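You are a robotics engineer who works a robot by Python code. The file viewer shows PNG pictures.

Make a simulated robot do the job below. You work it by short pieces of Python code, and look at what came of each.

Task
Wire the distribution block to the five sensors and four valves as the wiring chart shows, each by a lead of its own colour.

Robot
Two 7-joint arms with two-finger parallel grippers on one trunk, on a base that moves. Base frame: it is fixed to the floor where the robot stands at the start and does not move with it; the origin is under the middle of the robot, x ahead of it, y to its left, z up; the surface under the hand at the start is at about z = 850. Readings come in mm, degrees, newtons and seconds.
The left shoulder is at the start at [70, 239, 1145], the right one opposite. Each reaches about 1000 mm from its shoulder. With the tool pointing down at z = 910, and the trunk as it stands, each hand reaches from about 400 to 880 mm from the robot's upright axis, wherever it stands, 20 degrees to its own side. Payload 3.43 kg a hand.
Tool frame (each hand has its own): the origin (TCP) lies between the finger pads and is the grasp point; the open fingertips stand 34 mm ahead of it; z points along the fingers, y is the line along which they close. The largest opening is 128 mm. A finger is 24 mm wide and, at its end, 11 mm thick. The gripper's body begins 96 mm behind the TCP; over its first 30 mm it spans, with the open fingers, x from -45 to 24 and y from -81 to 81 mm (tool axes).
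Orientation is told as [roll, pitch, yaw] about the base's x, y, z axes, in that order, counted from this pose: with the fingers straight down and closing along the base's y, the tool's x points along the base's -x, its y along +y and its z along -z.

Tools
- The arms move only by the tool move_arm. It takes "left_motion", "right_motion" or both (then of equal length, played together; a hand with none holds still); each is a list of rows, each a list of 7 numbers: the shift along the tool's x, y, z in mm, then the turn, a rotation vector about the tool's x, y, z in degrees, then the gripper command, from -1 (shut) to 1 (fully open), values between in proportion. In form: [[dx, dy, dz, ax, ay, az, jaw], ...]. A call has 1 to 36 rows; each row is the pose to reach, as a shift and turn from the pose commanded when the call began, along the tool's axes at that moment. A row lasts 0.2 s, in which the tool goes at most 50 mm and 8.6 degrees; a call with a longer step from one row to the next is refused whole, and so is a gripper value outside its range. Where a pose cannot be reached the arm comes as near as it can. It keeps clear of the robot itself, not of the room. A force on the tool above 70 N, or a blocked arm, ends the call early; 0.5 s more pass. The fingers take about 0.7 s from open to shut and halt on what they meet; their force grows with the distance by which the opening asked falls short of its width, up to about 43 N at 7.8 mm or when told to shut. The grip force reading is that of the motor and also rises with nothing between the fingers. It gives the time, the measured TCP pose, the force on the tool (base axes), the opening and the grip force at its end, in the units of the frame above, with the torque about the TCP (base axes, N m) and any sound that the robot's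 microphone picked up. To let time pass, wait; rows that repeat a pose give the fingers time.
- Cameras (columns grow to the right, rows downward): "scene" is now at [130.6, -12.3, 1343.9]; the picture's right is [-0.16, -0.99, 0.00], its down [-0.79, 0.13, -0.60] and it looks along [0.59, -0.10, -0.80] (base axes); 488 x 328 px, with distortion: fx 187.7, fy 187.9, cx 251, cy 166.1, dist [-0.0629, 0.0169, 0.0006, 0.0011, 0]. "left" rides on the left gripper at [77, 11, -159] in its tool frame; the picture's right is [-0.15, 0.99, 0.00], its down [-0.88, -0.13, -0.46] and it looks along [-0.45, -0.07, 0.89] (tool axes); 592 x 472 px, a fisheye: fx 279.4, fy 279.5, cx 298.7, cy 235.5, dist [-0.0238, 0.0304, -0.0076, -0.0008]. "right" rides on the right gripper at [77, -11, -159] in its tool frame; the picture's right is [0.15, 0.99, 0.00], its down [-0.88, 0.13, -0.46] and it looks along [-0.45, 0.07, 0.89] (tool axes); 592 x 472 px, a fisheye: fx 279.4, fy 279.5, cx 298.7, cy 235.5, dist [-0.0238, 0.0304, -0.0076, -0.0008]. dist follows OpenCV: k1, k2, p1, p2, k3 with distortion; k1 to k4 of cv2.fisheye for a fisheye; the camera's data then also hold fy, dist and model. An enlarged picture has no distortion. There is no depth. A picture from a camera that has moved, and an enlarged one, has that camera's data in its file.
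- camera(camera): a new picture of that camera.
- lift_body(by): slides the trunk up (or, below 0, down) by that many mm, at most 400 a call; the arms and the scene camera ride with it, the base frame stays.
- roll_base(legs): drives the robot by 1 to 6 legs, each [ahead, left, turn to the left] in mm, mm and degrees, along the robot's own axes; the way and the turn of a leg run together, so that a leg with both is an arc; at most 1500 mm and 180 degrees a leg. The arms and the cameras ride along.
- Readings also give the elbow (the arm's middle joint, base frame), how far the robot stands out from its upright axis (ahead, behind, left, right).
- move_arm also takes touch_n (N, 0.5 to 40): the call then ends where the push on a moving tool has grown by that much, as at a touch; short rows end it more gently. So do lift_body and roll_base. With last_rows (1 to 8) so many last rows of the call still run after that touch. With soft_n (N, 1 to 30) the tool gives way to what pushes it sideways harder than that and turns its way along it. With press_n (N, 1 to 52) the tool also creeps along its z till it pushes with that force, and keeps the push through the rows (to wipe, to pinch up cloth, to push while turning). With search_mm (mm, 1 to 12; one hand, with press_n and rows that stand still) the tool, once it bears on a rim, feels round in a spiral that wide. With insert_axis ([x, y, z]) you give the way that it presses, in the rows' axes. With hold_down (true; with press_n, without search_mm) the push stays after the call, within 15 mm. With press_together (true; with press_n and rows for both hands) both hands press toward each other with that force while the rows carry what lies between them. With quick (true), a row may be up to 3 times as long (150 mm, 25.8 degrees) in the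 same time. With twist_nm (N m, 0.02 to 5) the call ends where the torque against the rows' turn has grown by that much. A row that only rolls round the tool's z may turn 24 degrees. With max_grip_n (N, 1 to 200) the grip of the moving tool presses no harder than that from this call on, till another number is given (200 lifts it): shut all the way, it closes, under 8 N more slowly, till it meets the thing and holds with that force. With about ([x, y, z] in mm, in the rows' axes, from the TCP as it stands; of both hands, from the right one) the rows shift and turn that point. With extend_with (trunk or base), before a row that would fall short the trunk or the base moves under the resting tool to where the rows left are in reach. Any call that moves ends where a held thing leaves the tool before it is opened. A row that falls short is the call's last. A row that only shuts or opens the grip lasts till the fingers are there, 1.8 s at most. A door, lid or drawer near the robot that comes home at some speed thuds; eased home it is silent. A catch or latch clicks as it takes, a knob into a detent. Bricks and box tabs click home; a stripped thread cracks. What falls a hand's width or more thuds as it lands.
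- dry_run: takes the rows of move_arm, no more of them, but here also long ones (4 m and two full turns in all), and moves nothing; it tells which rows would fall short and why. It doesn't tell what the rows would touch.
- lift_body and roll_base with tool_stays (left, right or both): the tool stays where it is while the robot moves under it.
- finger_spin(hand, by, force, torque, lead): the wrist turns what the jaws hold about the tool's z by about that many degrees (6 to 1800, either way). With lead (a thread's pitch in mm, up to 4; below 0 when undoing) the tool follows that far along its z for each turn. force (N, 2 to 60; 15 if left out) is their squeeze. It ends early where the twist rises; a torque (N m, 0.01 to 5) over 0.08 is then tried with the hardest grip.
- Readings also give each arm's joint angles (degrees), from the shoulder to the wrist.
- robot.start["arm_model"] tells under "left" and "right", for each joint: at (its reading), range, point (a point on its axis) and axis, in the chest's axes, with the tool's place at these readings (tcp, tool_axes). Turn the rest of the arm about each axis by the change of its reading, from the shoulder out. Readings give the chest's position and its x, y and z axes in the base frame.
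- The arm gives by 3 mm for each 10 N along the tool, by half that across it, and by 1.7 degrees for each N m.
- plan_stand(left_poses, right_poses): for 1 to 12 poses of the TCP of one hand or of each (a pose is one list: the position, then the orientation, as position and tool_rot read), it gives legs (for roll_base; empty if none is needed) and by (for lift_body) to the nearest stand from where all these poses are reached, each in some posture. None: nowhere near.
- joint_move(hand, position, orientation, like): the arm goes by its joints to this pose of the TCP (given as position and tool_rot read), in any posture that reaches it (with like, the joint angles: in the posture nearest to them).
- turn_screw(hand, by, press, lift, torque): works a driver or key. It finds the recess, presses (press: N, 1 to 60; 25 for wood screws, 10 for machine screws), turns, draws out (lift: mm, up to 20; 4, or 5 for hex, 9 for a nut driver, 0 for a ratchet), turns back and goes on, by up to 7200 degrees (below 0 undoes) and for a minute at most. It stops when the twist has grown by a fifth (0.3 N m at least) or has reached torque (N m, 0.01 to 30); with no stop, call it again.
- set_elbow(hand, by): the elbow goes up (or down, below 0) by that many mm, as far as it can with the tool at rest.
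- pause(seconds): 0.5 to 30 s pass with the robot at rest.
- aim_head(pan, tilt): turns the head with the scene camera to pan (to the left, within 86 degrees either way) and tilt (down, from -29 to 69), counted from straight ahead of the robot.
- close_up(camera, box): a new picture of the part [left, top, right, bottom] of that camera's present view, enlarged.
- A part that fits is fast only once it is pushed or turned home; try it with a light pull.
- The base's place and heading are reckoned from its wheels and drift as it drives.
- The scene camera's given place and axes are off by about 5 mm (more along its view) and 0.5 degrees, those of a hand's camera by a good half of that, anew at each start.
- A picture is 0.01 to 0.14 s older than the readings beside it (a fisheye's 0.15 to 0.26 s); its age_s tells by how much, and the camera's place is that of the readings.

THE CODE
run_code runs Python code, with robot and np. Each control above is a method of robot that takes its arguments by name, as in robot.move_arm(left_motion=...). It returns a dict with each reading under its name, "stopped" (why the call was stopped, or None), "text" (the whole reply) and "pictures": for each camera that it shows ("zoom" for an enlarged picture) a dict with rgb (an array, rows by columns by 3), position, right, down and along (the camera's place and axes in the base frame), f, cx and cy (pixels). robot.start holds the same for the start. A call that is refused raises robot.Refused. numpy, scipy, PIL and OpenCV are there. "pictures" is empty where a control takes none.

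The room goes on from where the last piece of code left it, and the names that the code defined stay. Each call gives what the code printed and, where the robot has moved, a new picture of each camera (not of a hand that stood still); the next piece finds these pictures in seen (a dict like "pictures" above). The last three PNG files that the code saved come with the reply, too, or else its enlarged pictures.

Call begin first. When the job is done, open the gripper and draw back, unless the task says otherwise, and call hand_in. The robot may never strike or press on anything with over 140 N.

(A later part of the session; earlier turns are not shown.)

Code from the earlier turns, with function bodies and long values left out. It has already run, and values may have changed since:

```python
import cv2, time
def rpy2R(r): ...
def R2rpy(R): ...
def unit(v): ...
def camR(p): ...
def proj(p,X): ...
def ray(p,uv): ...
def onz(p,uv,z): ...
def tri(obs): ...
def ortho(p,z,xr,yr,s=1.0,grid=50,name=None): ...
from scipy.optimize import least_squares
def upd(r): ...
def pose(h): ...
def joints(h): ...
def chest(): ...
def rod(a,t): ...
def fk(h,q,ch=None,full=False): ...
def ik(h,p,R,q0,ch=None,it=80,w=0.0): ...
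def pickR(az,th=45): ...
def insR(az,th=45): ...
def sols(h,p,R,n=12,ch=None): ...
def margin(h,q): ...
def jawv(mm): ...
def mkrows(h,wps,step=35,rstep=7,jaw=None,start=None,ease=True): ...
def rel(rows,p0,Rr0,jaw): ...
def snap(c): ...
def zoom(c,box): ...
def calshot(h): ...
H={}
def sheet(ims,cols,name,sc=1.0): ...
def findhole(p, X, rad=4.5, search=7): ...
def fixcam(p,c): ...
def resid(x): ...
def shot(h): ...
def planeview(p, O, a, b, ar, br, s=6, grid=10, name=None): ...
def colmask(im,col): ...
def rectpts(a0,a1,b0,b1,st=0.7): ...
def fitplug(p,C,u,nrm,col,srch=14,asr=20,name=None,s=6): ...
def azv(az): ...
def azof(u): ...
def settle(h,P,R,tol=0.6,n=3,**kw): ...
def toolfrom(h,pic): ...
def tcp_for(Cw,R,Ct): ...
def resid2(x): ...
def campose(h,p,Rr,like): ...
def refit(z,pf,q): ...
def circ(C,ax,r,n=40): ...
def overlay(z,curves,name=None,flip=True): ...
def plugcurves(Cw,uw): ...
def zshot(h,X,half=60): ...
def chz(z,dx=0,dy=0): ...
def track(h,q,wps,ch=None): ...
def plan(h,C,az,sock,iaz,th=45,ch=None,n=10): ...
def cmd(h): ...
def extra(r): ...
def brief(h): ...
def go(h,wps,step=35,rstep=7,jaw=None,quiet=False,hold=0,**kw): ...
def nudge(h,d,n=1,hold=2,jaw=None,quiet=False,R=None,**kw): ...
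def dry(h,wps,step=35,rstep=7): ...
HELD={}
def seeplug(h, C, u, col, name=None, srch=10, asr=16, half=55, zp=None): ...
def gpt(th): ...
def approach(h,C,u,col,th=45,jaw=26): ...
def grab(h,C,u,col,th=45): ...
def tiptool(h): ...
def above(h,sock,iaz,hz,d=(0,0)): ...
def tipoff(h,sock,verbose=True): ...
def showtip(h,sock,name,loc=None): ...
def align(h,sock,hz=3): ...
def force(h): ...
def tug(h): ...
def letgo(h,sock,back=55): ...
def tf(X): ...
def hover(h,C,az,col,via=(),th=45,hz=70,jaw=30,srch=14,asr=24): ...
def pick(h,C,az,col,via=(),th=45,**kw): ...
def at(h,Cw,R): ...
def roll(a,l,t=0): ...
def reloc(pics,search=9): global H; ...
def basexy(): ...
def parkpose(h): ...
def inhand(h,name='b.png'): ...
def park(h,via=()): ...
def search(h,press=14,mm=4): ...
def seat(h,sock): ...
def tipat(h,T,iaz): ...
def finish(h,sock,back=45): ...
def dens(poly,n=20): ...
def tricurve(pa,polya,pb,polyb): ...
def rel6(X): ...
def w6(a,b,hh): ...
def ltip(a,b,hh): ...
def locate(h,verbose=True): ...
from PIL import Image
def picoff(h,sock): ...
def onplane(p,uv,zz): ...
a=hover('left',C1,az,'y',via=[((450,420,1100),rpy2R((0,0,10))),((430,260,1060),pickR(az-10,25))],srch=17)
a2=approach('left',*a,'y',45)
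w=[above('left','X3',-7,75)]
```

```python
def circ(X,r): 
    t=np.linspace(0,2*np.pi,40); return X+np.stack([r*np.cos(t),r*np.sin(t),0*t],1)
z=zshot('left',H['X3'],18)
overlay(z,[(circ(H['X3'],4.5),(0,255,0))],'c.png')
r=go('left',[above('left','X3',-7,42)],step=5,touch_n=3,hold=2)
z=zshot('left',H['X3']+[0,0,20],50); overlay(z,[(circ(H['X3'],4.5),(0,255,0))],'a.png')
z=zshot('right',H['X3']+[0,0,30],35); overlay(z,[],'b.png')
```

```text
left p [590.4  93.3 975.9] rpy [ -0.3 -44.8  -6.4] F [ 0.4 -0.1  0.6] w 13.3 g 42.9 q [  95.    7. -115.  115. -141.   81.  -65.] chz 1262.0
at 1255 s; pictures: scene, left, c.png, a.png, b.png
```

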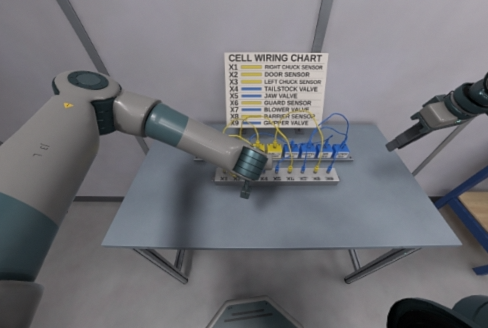

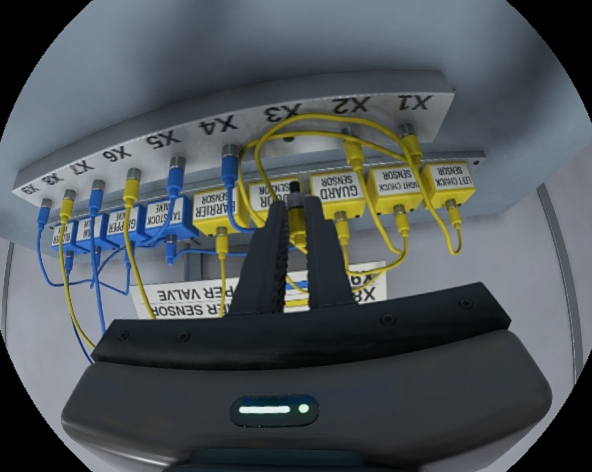

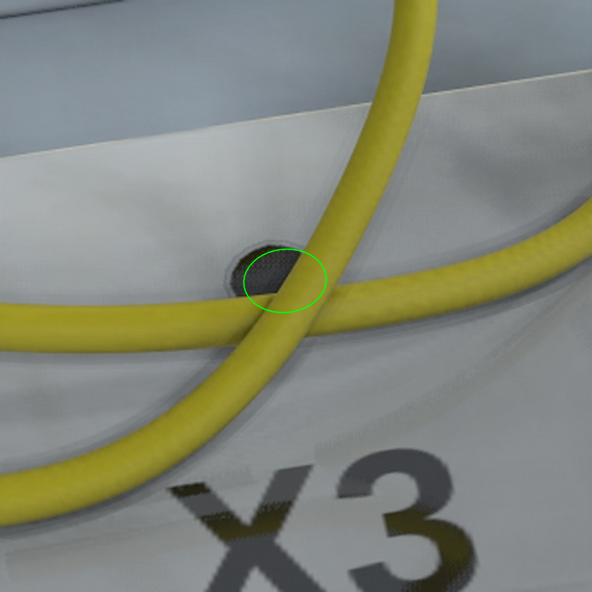

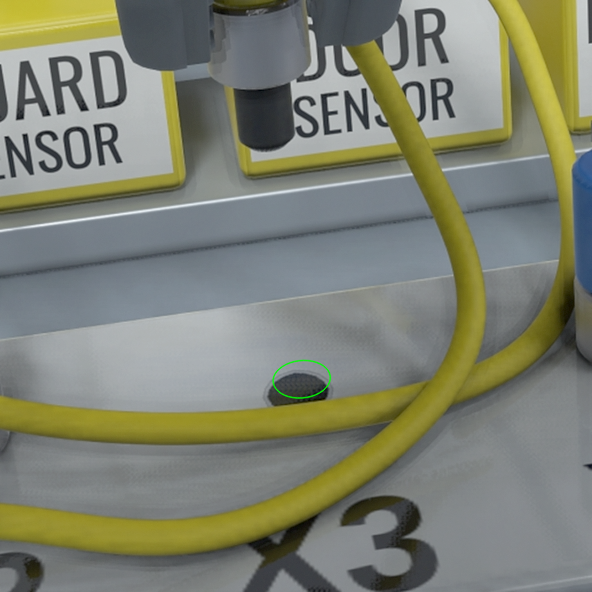

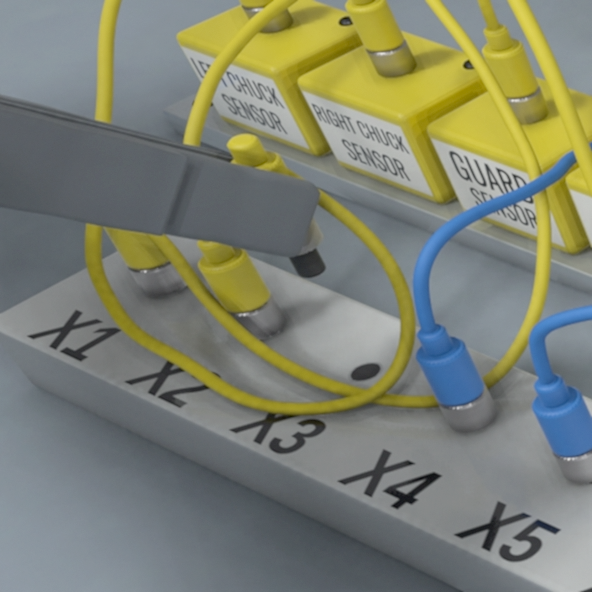

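```python
H['X3']+=np.array([-1.2,0.6,0])
r=go('left',[above('left','X3',-7,10)],step=4,touch_n=3,hold=2)
zl=zshot('left',H['X3']+[0,0,8],25); overlay(zl,[],'a.png')
zr=zshot('right',H['X3']+[0,0,8],17); overlay(zr,[],'b.png')
print(zl['rgb'].shape,zr['rgb'].shape)
```

```text
left p [589.   93.5 943.4] rpy [ -0.3 -44.8  -6.4] F [0.2 0.2 0.1] w 13.3 g 43.2 q [  92.    6. -117.  113. -144.   80.  -64.] chz 1262.0 
(592, 592, 3) (592, 592, 3)
at 1258 s; pictures: scene, left, a.png, b.png
```

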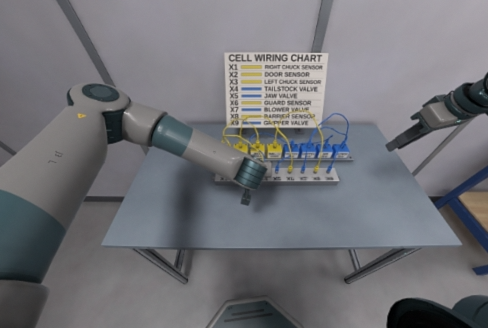

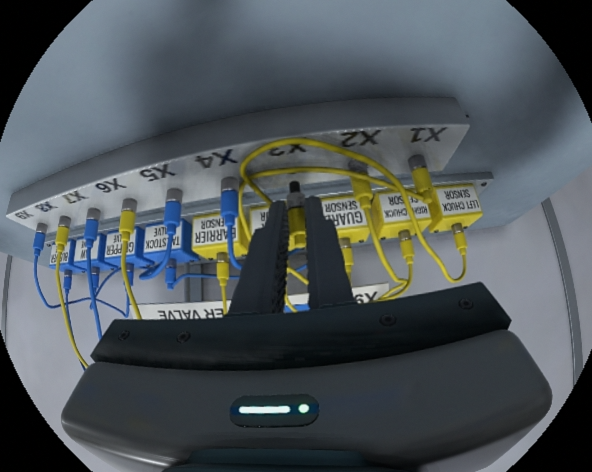

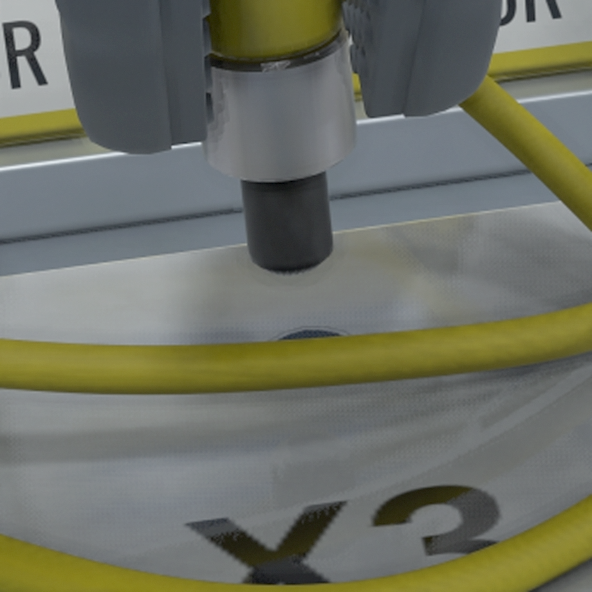

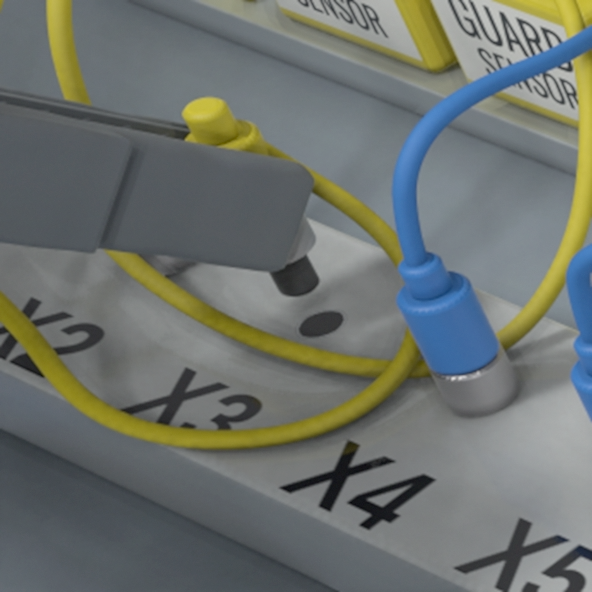

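```python
fl=lambda u,v:np.array([591-u,591-v],float)
def rel3(pairs,X0):
    # pairs: (pic, uv_ref, uv_other) -> other - ref in 3D
    o=least_squares(lambda d:np.concatenate([(proj(p,X0+d)-proj(p,X0))-(b-a) for p,a,b in pairs]),np.zeros(3)); return o.x,o.fun
print(rel3([(zl,fl(311,353),fl(291,250)),(zr,fl(321.5,323),fl(300,283))],H['X3']))
cl=np.array([fl(*x) for x in [(0,362),(100,366),(200,368),(311,361),(400,354),(500,341),(590,326)]])
from scipy.interpolate import interp1d
fc=interp1d(cl[::-1,0],cl[::-1,1],kind='quadratic',fill_value='extrapolate')
X0=H['X3']; ol=fl(311,353)-proj(zl,X0); orr=fl(321.5,323)-proj(zr,X0)
for uv in [(180,298),(230,328),(280,349),(330,362),(370,368)]:
    def f(d):
        a=proj(zl,X0+d)+ol; b=proj(zr,X0+d)+orr
        return np.r_[a[1]-fc(a[0]),b-fl(*uv)]
    o=least_squares(f,np.zeros(3)); print(uv,o.x)
```

```text
(array([ 0.63,  0.84, 11.48]), array([ 0.17,  0.28, -0.09, -0.77]))
(180, 298) [-12.34  22.28  10.91]
(230, 328) [-15.14   6.22   9.08]
(280, 349) [-15.72  -7.58   7.55]
(330, 362) [-13.93 -18.8    5.65]
(370, 368) [-10.85 -25.89   3.44]
at 1258 s; pictures: none, as the robot has not moved
```

```python
H['X3']+=np.array([-0.6,-0.8,0])
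r=go('left',[above('left','X3',-7,2)],step=3,touch_n=3,hold=2)
zl=zshot('left',H['X3']+[0,0,5],22); overlay(zl,[],'a.png')
zr=zshot('right',H['X3']+[0,0,5],14); overlay(zr,[],'b.png')
```

```text
left p [589.2  92.4 936.3] rpy [ -0.3 -44.8  -6.4] F [-0.4  0.7  0. ] w 13.3 g 42.8 q [  91.    6. -117.  113. -145.   80.  -63.] chz 1262.0
at 1259 s; pictures: scene, left, a.png, b.png
```

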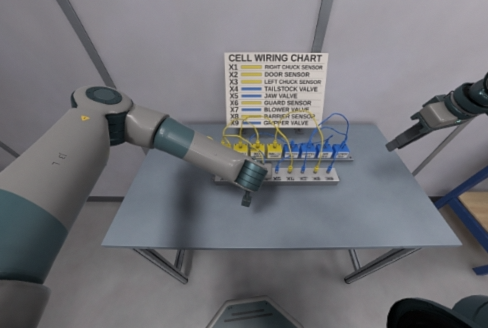

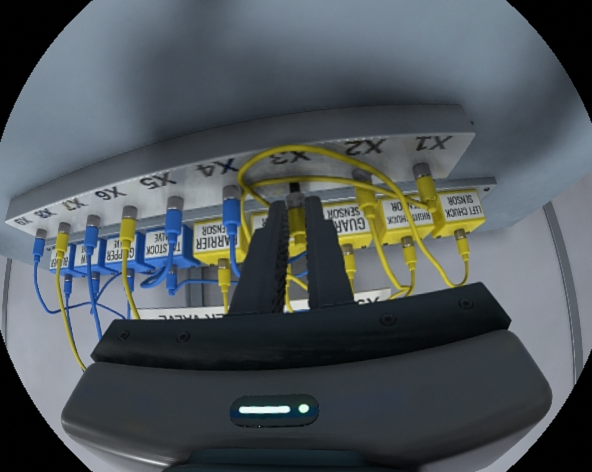

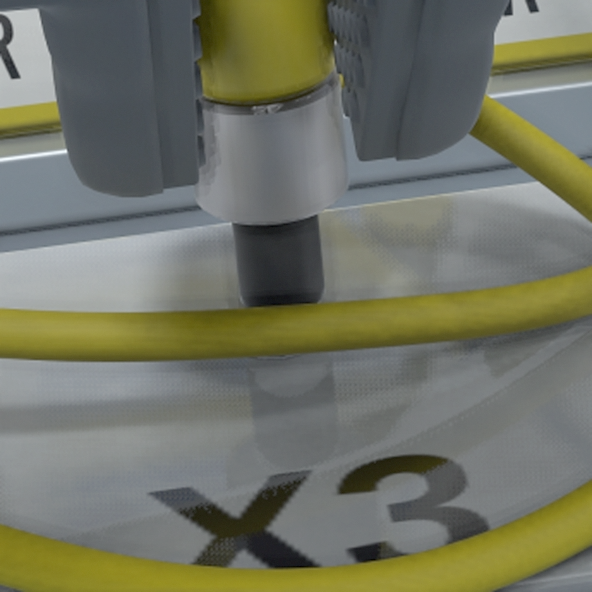

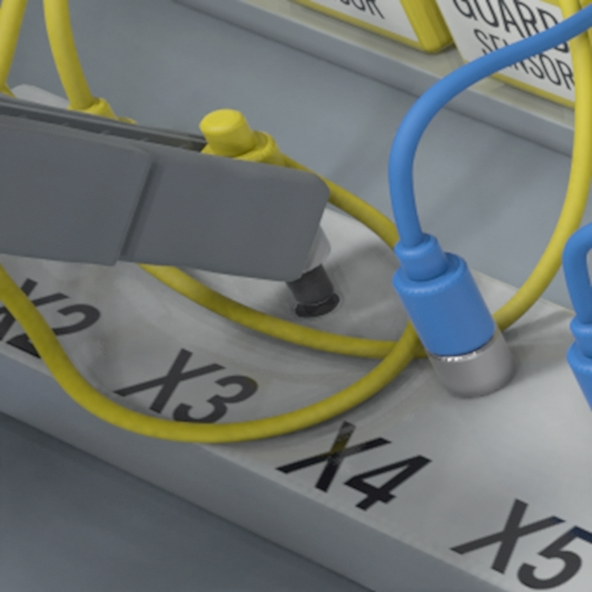

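```python
nudge('left',[-0.4,0,0],n=1,hold=1,quiet=True)
ok=finish('left','X3'); print(ok); brief('left')
zr=zshot('right',H['X3']+[0,0,15],25); overlay(zr,[],'b.png')
```

```text
>> stopped in row 8 (left hand): the force on the tool changed by as much as was asked; the commanded pose now lies on the row's line, as far along as the tool got
    0 926.6 [-0.9  1.4  3. ] 
    1 926.1 [-0.1  3.1  4.7] 
    2 927.1 [0.  3.1 6.4] 
    3 926.1 [-0.9  2.8  8.9] 
    4 925.8 [-0.9  3.8 12.1] 
  >> heard: snap
    5 922.1 [-1.   2.7  8.7] snap
    6 921.5 [ 0.   3.7 11.5] snap
    7 921.3 [-0.8  3.2 15.1] snap
  tip [ -0.49   1.97 -12.  ] snapped True
  pull [-1.2  2.3 -6.3] rise 0.5
left p [557.9  97.  953.3] rpy [ -0.1 -45.   -6.9] F [-0.1 -0.1 -0.1] w 25.0 g 0.0 q [  92.    6. -116.  119. -144.   85.  -61.] chz 1262.3 
True
left p [557.9  97.  953.3] rpy [ -0.1 -45.   -6.9] F [-0.1 -0.1 -0.1] w 25.0 g 0.0 q [  92.    6. -116.  119. -144.   85.  -61.] chz 1262.3
at 1278 s; pictures: scene, left, a.png, b.png
```

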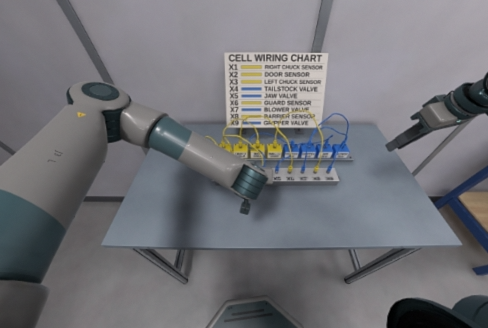

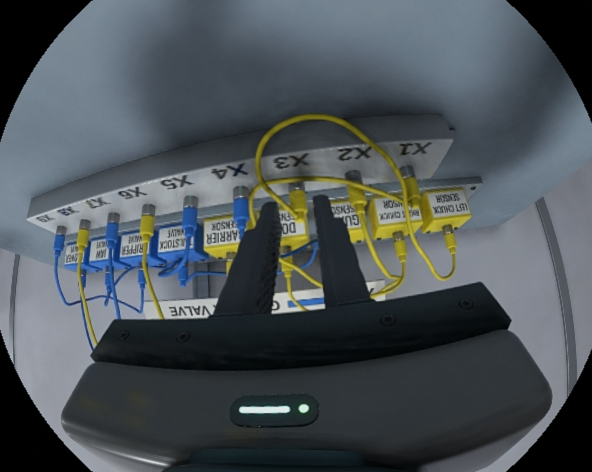

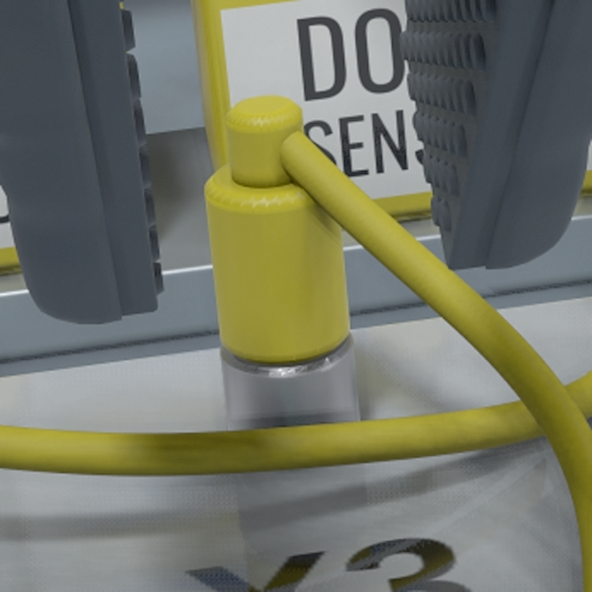

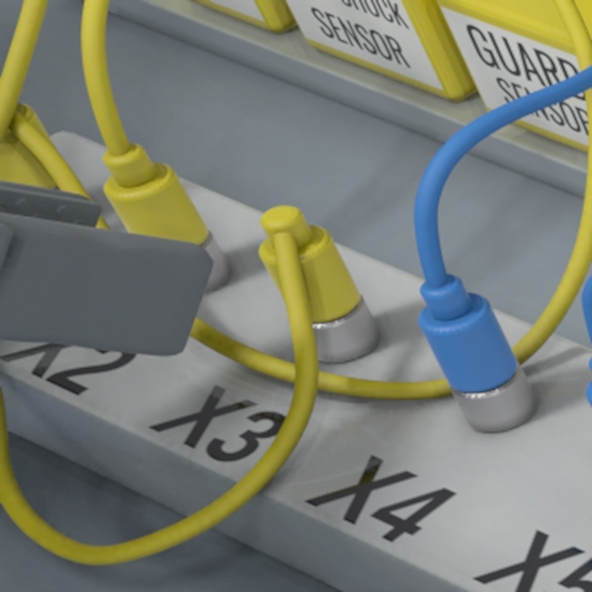

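```python
p,Rr=cmd('left'); r=nudge('left',-Rr[:,2]*50,n=5,touch_n=3.5)
w=[(np.array([500,60,1040.]),insR(-7,55))]
if dry('left',w): go('left',w,step=15,touch_n=4)
def sheet(cam,names,half,name,hz=18,flip=True):
    ims=[]
    for n in names:
        try:
            z=zshot(cam,H[n]+[0,0,hz],half); im=overlay(z,[],None,flip=flip); im=cv2.resize(im,(400,400),interpolation=cv2.INTER_AREA)
        except Exception as e: im=np.zeros((400,400,3),np.uint8)
        cv2.putText(im,n,(8,30),cv2.FONT_HERSHEY_SIMPLEX,1,(255,0,0),2); ims.append(im)
    while len(ims)%3: ims.append(np.zeros((400,400,3),np.uint8))
    Image.fromarray(np.vstack([np.hstack(ims[i:i+3]) for i in range(0,len(ims),3)])).save(name)
sheet('left',['X%d'%i for i in range(1,10)],24,'a.png')
sheet('left',['D%d'%i for i in range(1,10)],22,'b.png')
```

```text
left p [521.6 102.8 986.3] rpy [ -0.1 -45.   -6.9] F [-0.7  1.1  0.3] w 25.0 g 0.1 q [  94.    5. -114.  126. -141.   91.  -58.] chz 1262.3 
dry: every row is in reach
left p [ 499.6   60.  1040.3] rpy [  0.  -35.4  -7.4] F [-0.2 -0.2 -0.9] w 25.0 g 0.0 q [  99.    2. -103.  122. -122.   89.  -64.] chz 1262.3
at 1284 s; pictures: scene, left, a.png, b.png
```

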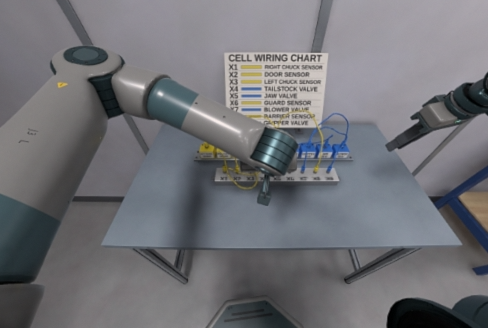

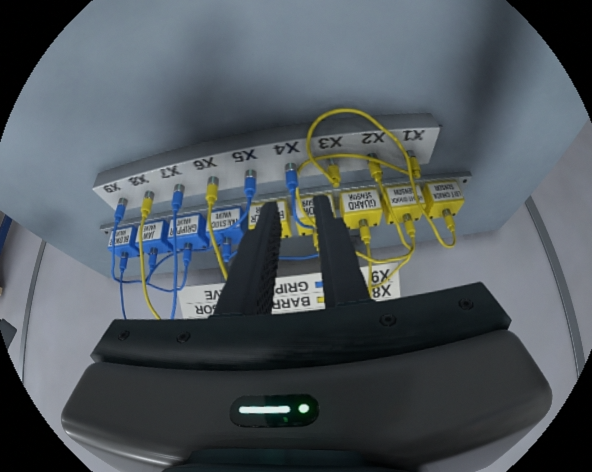

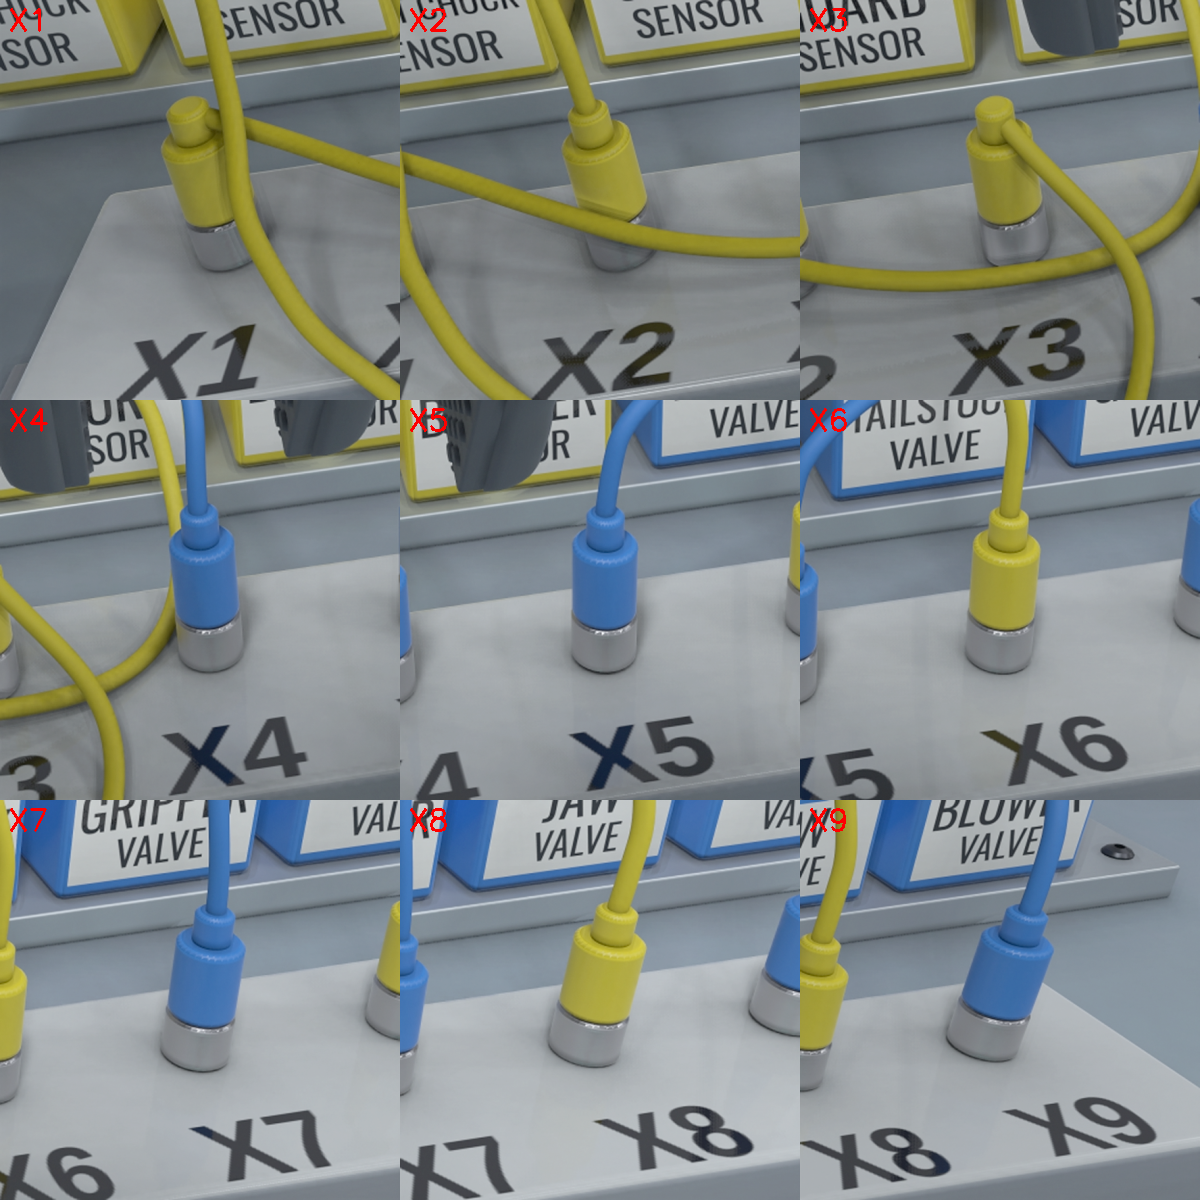

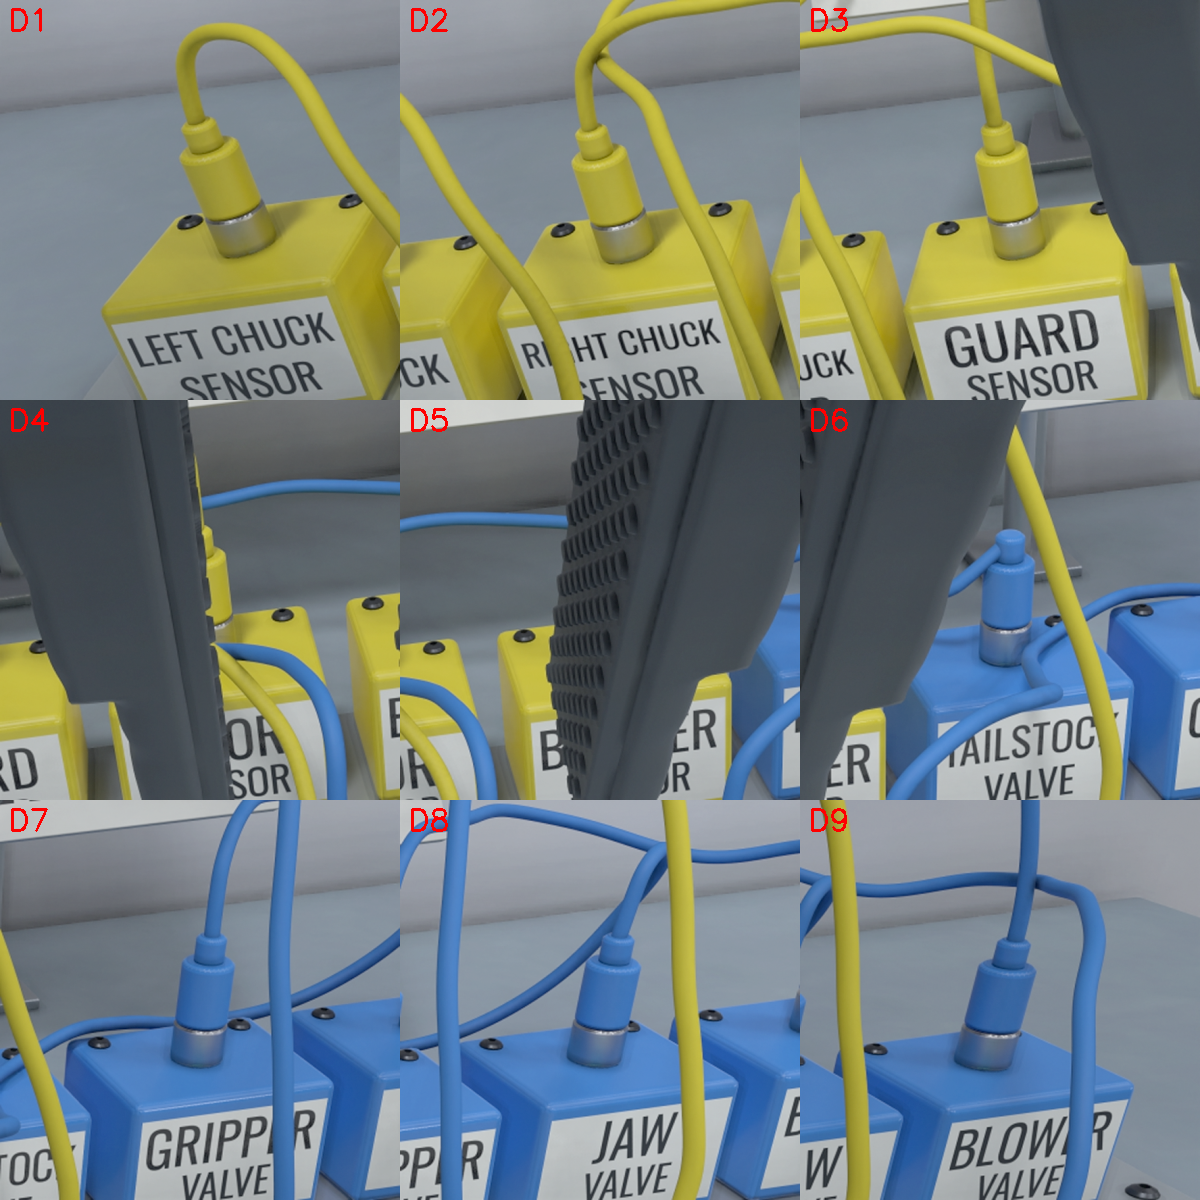

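```python
w=[(np.array([490,200,1060.]),insR(-7,55))]
if dry('left',w): go('left',w,step=25,touch_n=4)
sheet('left',['D4','D5','D6'],20,'a.png')
r=park('left',[((460,400,1120),insR(-15,70))])
nudge('left',[0,0,0],hold=4,jaw=1); nudge('right',[0,0,0],hold=4,jaw=1)
zs=zoom('scene',[185,45,365,200]); Image.fromarray(zs['rgb']).resize((1260,1085),Image.LANCZOS).save('b.png')
zs=zoom('scene',[190,105,290,200]); a=np.array(Image.fromarray(zs['rgb']).resize((800,760),Image.LANCZOS))
zs=zoom('scene',[260,100,360,195]); b=np.array(Image.fromarray(zs['rgb']).resize((800,760),Image.LANCZOS))
Image.fromarray(np.hstack([a,b])).save('c.png')
```

```text
dry: every row is in reach
left p [ 490.4  197.  1060.6] rpy [  0.  -35.4  -7.4] F [ 0.  -0.7  0.2] w 25.0 g 0.1 q [ 102.   22. -105.  139. -123.   88.  -67.] chz 1263.6 
dry: every row is in reach
left p [ 491.5  603.2 1129.8] rpy [  0.  -20.4 -20.2] F [-0.7 -0.5  0.4] w 25.0 g 0.0 q [ 113.   83. -101.  122.  -88.   80. -161.] chz 1267.2 
left p [ 491.8  603.1 1130.2] rpy [ -0.1 -20.4 -20.4] F [ 0.1 -0.6  0.4] w 127.7 g 0.0 q [ 113.   83. -101.  122.  -88.   80. -161.] chz 1267.2 
right p [ 471.3 -320.7 1129.2] rpy [  0.1 -20.1  10. ] F [-0.5  0.4  0.4] w 127.8 g 0.1 q [ 104.   88.  -90.  124.  -90.   84. -153.] chz 1267.2
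at 1298 s; pictures: scene, right, left, a.png, b.png, c.png
```

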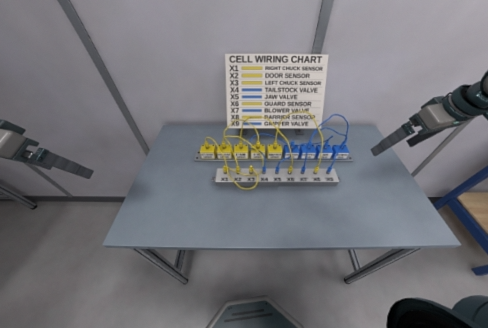

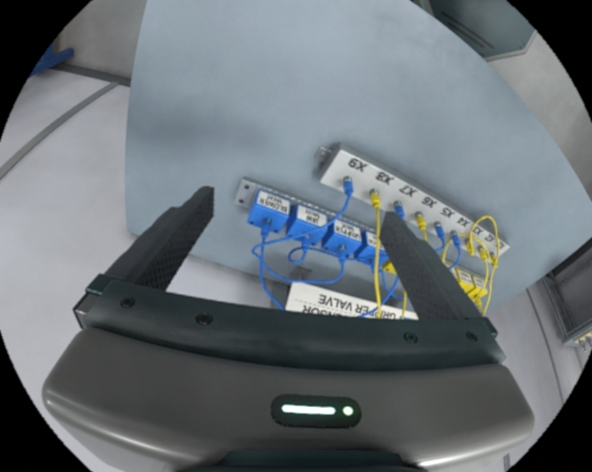

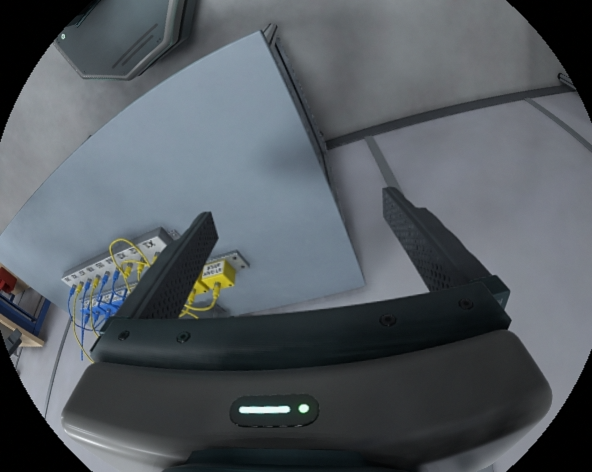

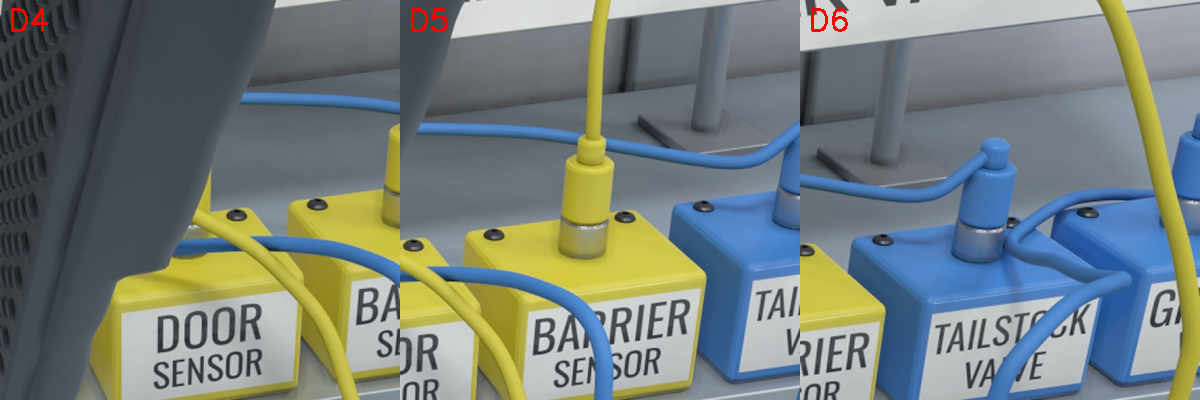

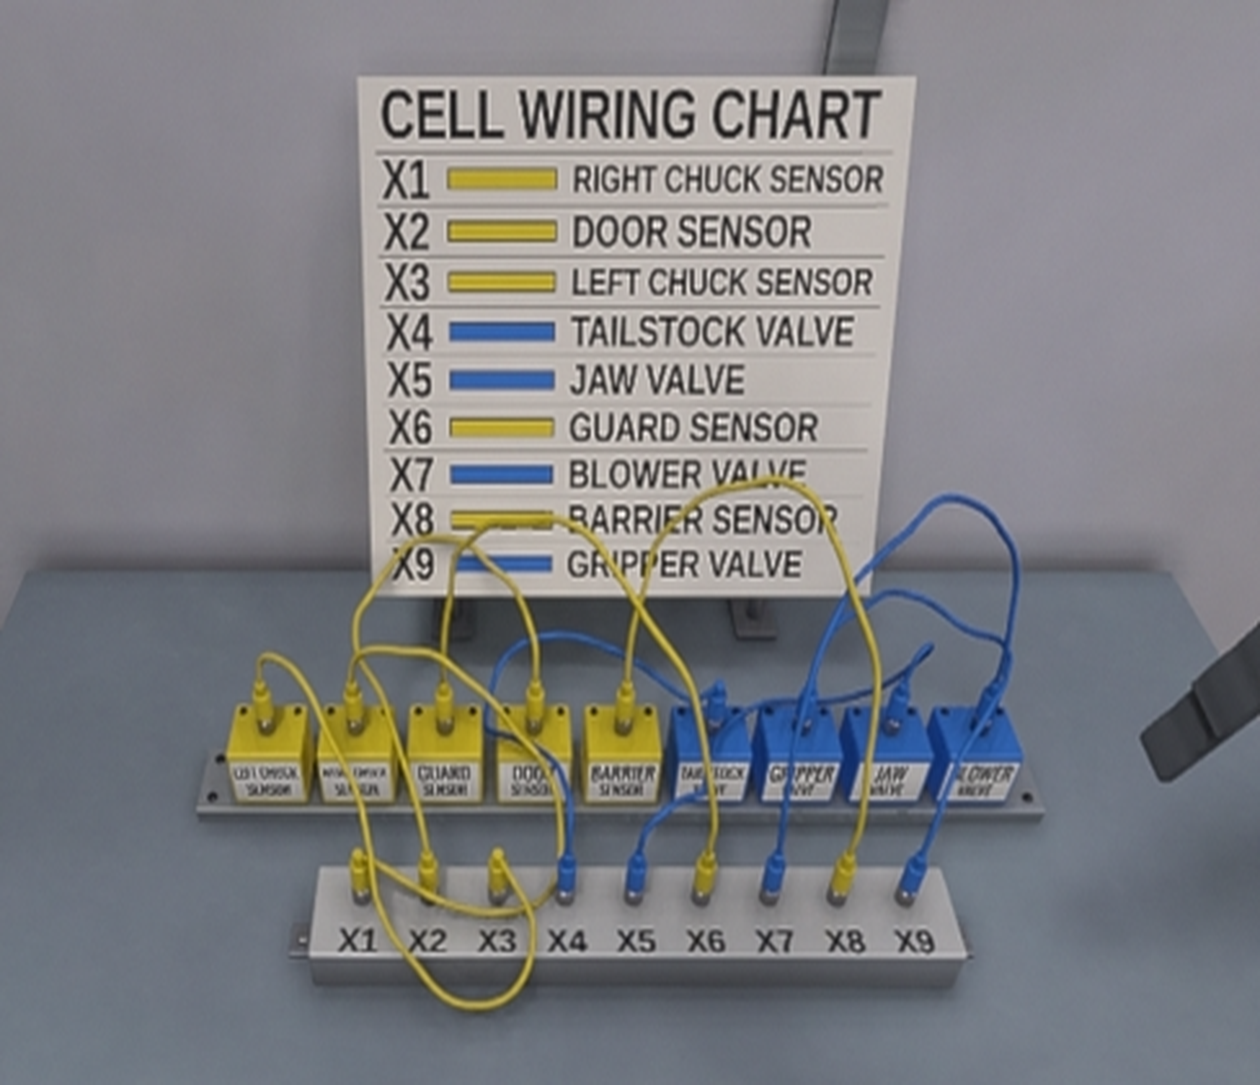

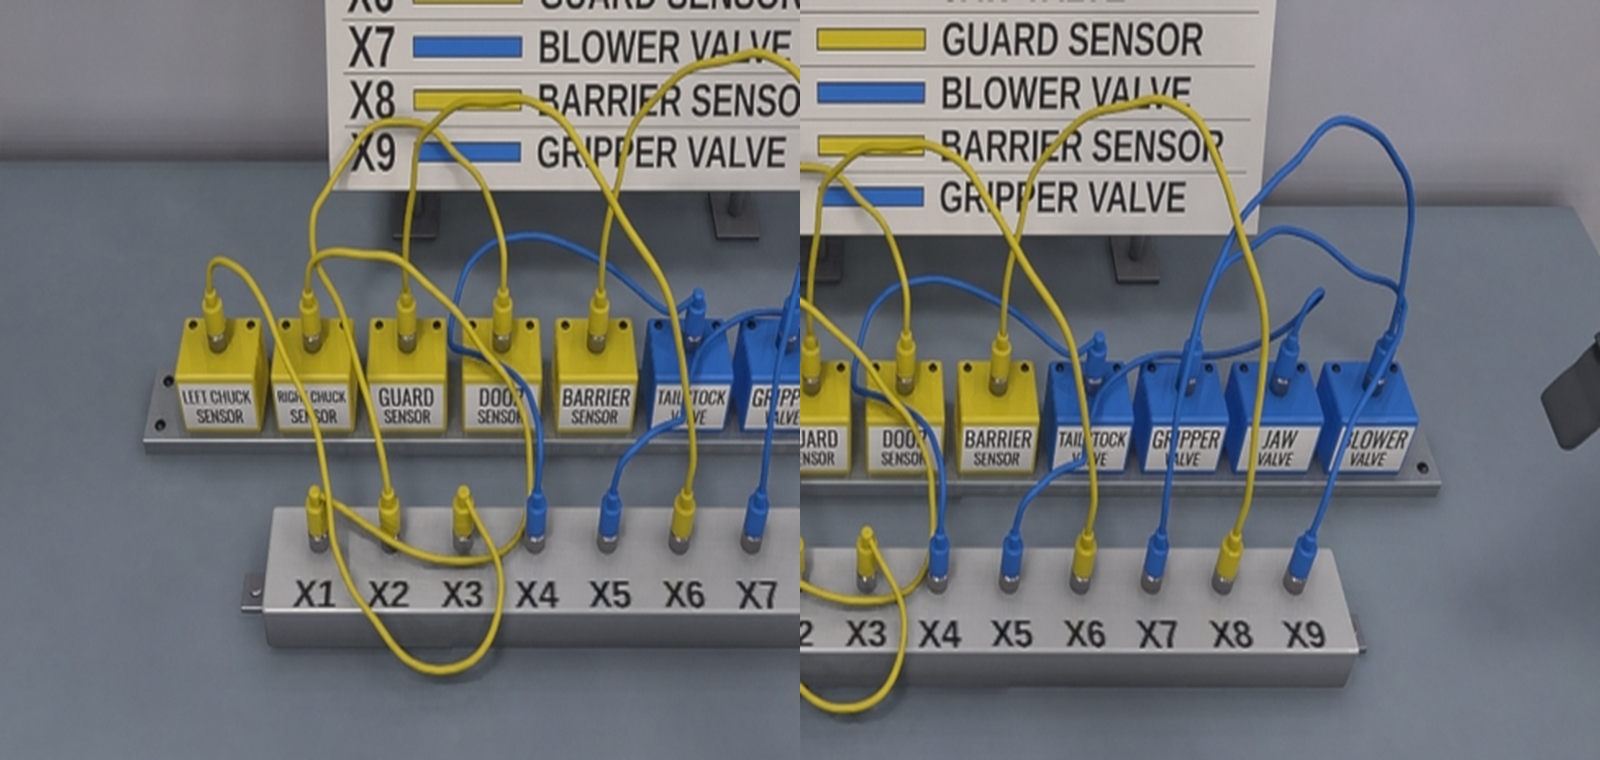

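```python
robot.pause(seconds=3)
zs=zoom('scene',[236,132,286,162]); Image.fromarray(zs['rgb']).resize((1200,720),Image.LANCZOS).save('a.png')
```

```text
at 1301 s; pictures: scene, a.png
```

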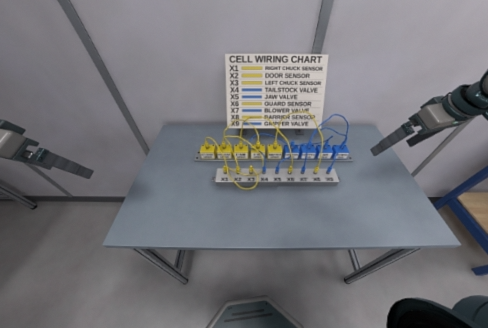

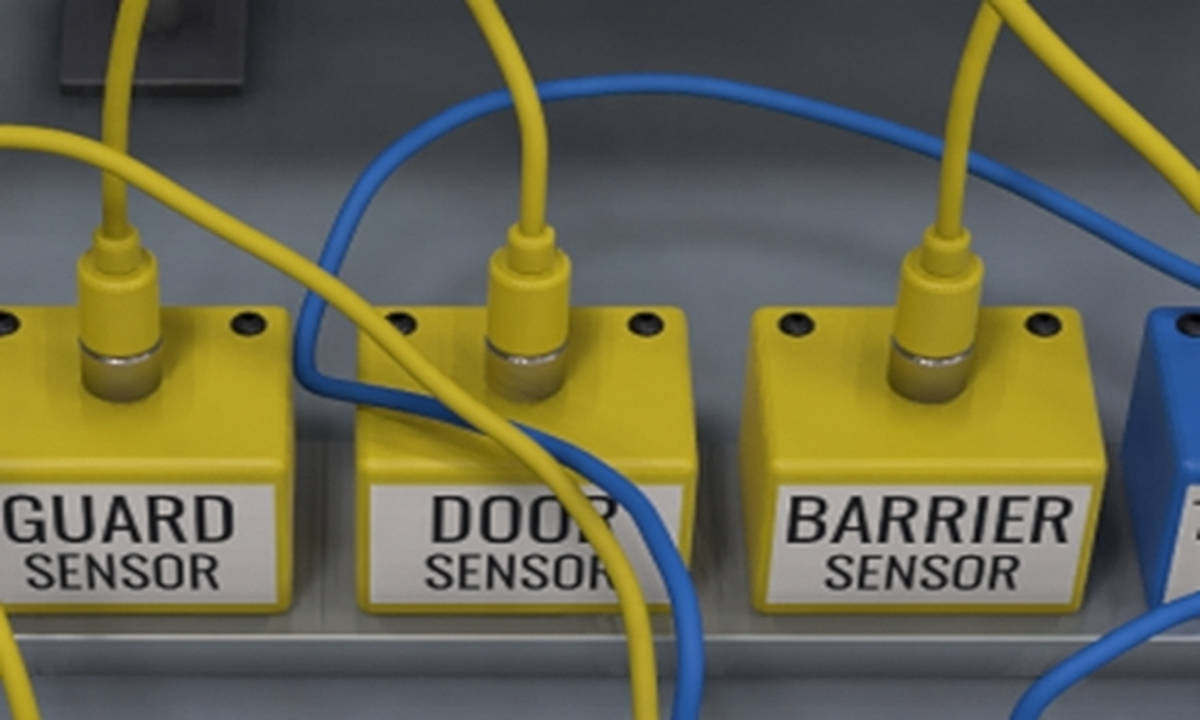

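Request:
hand_in()

```text
Handed in.
```

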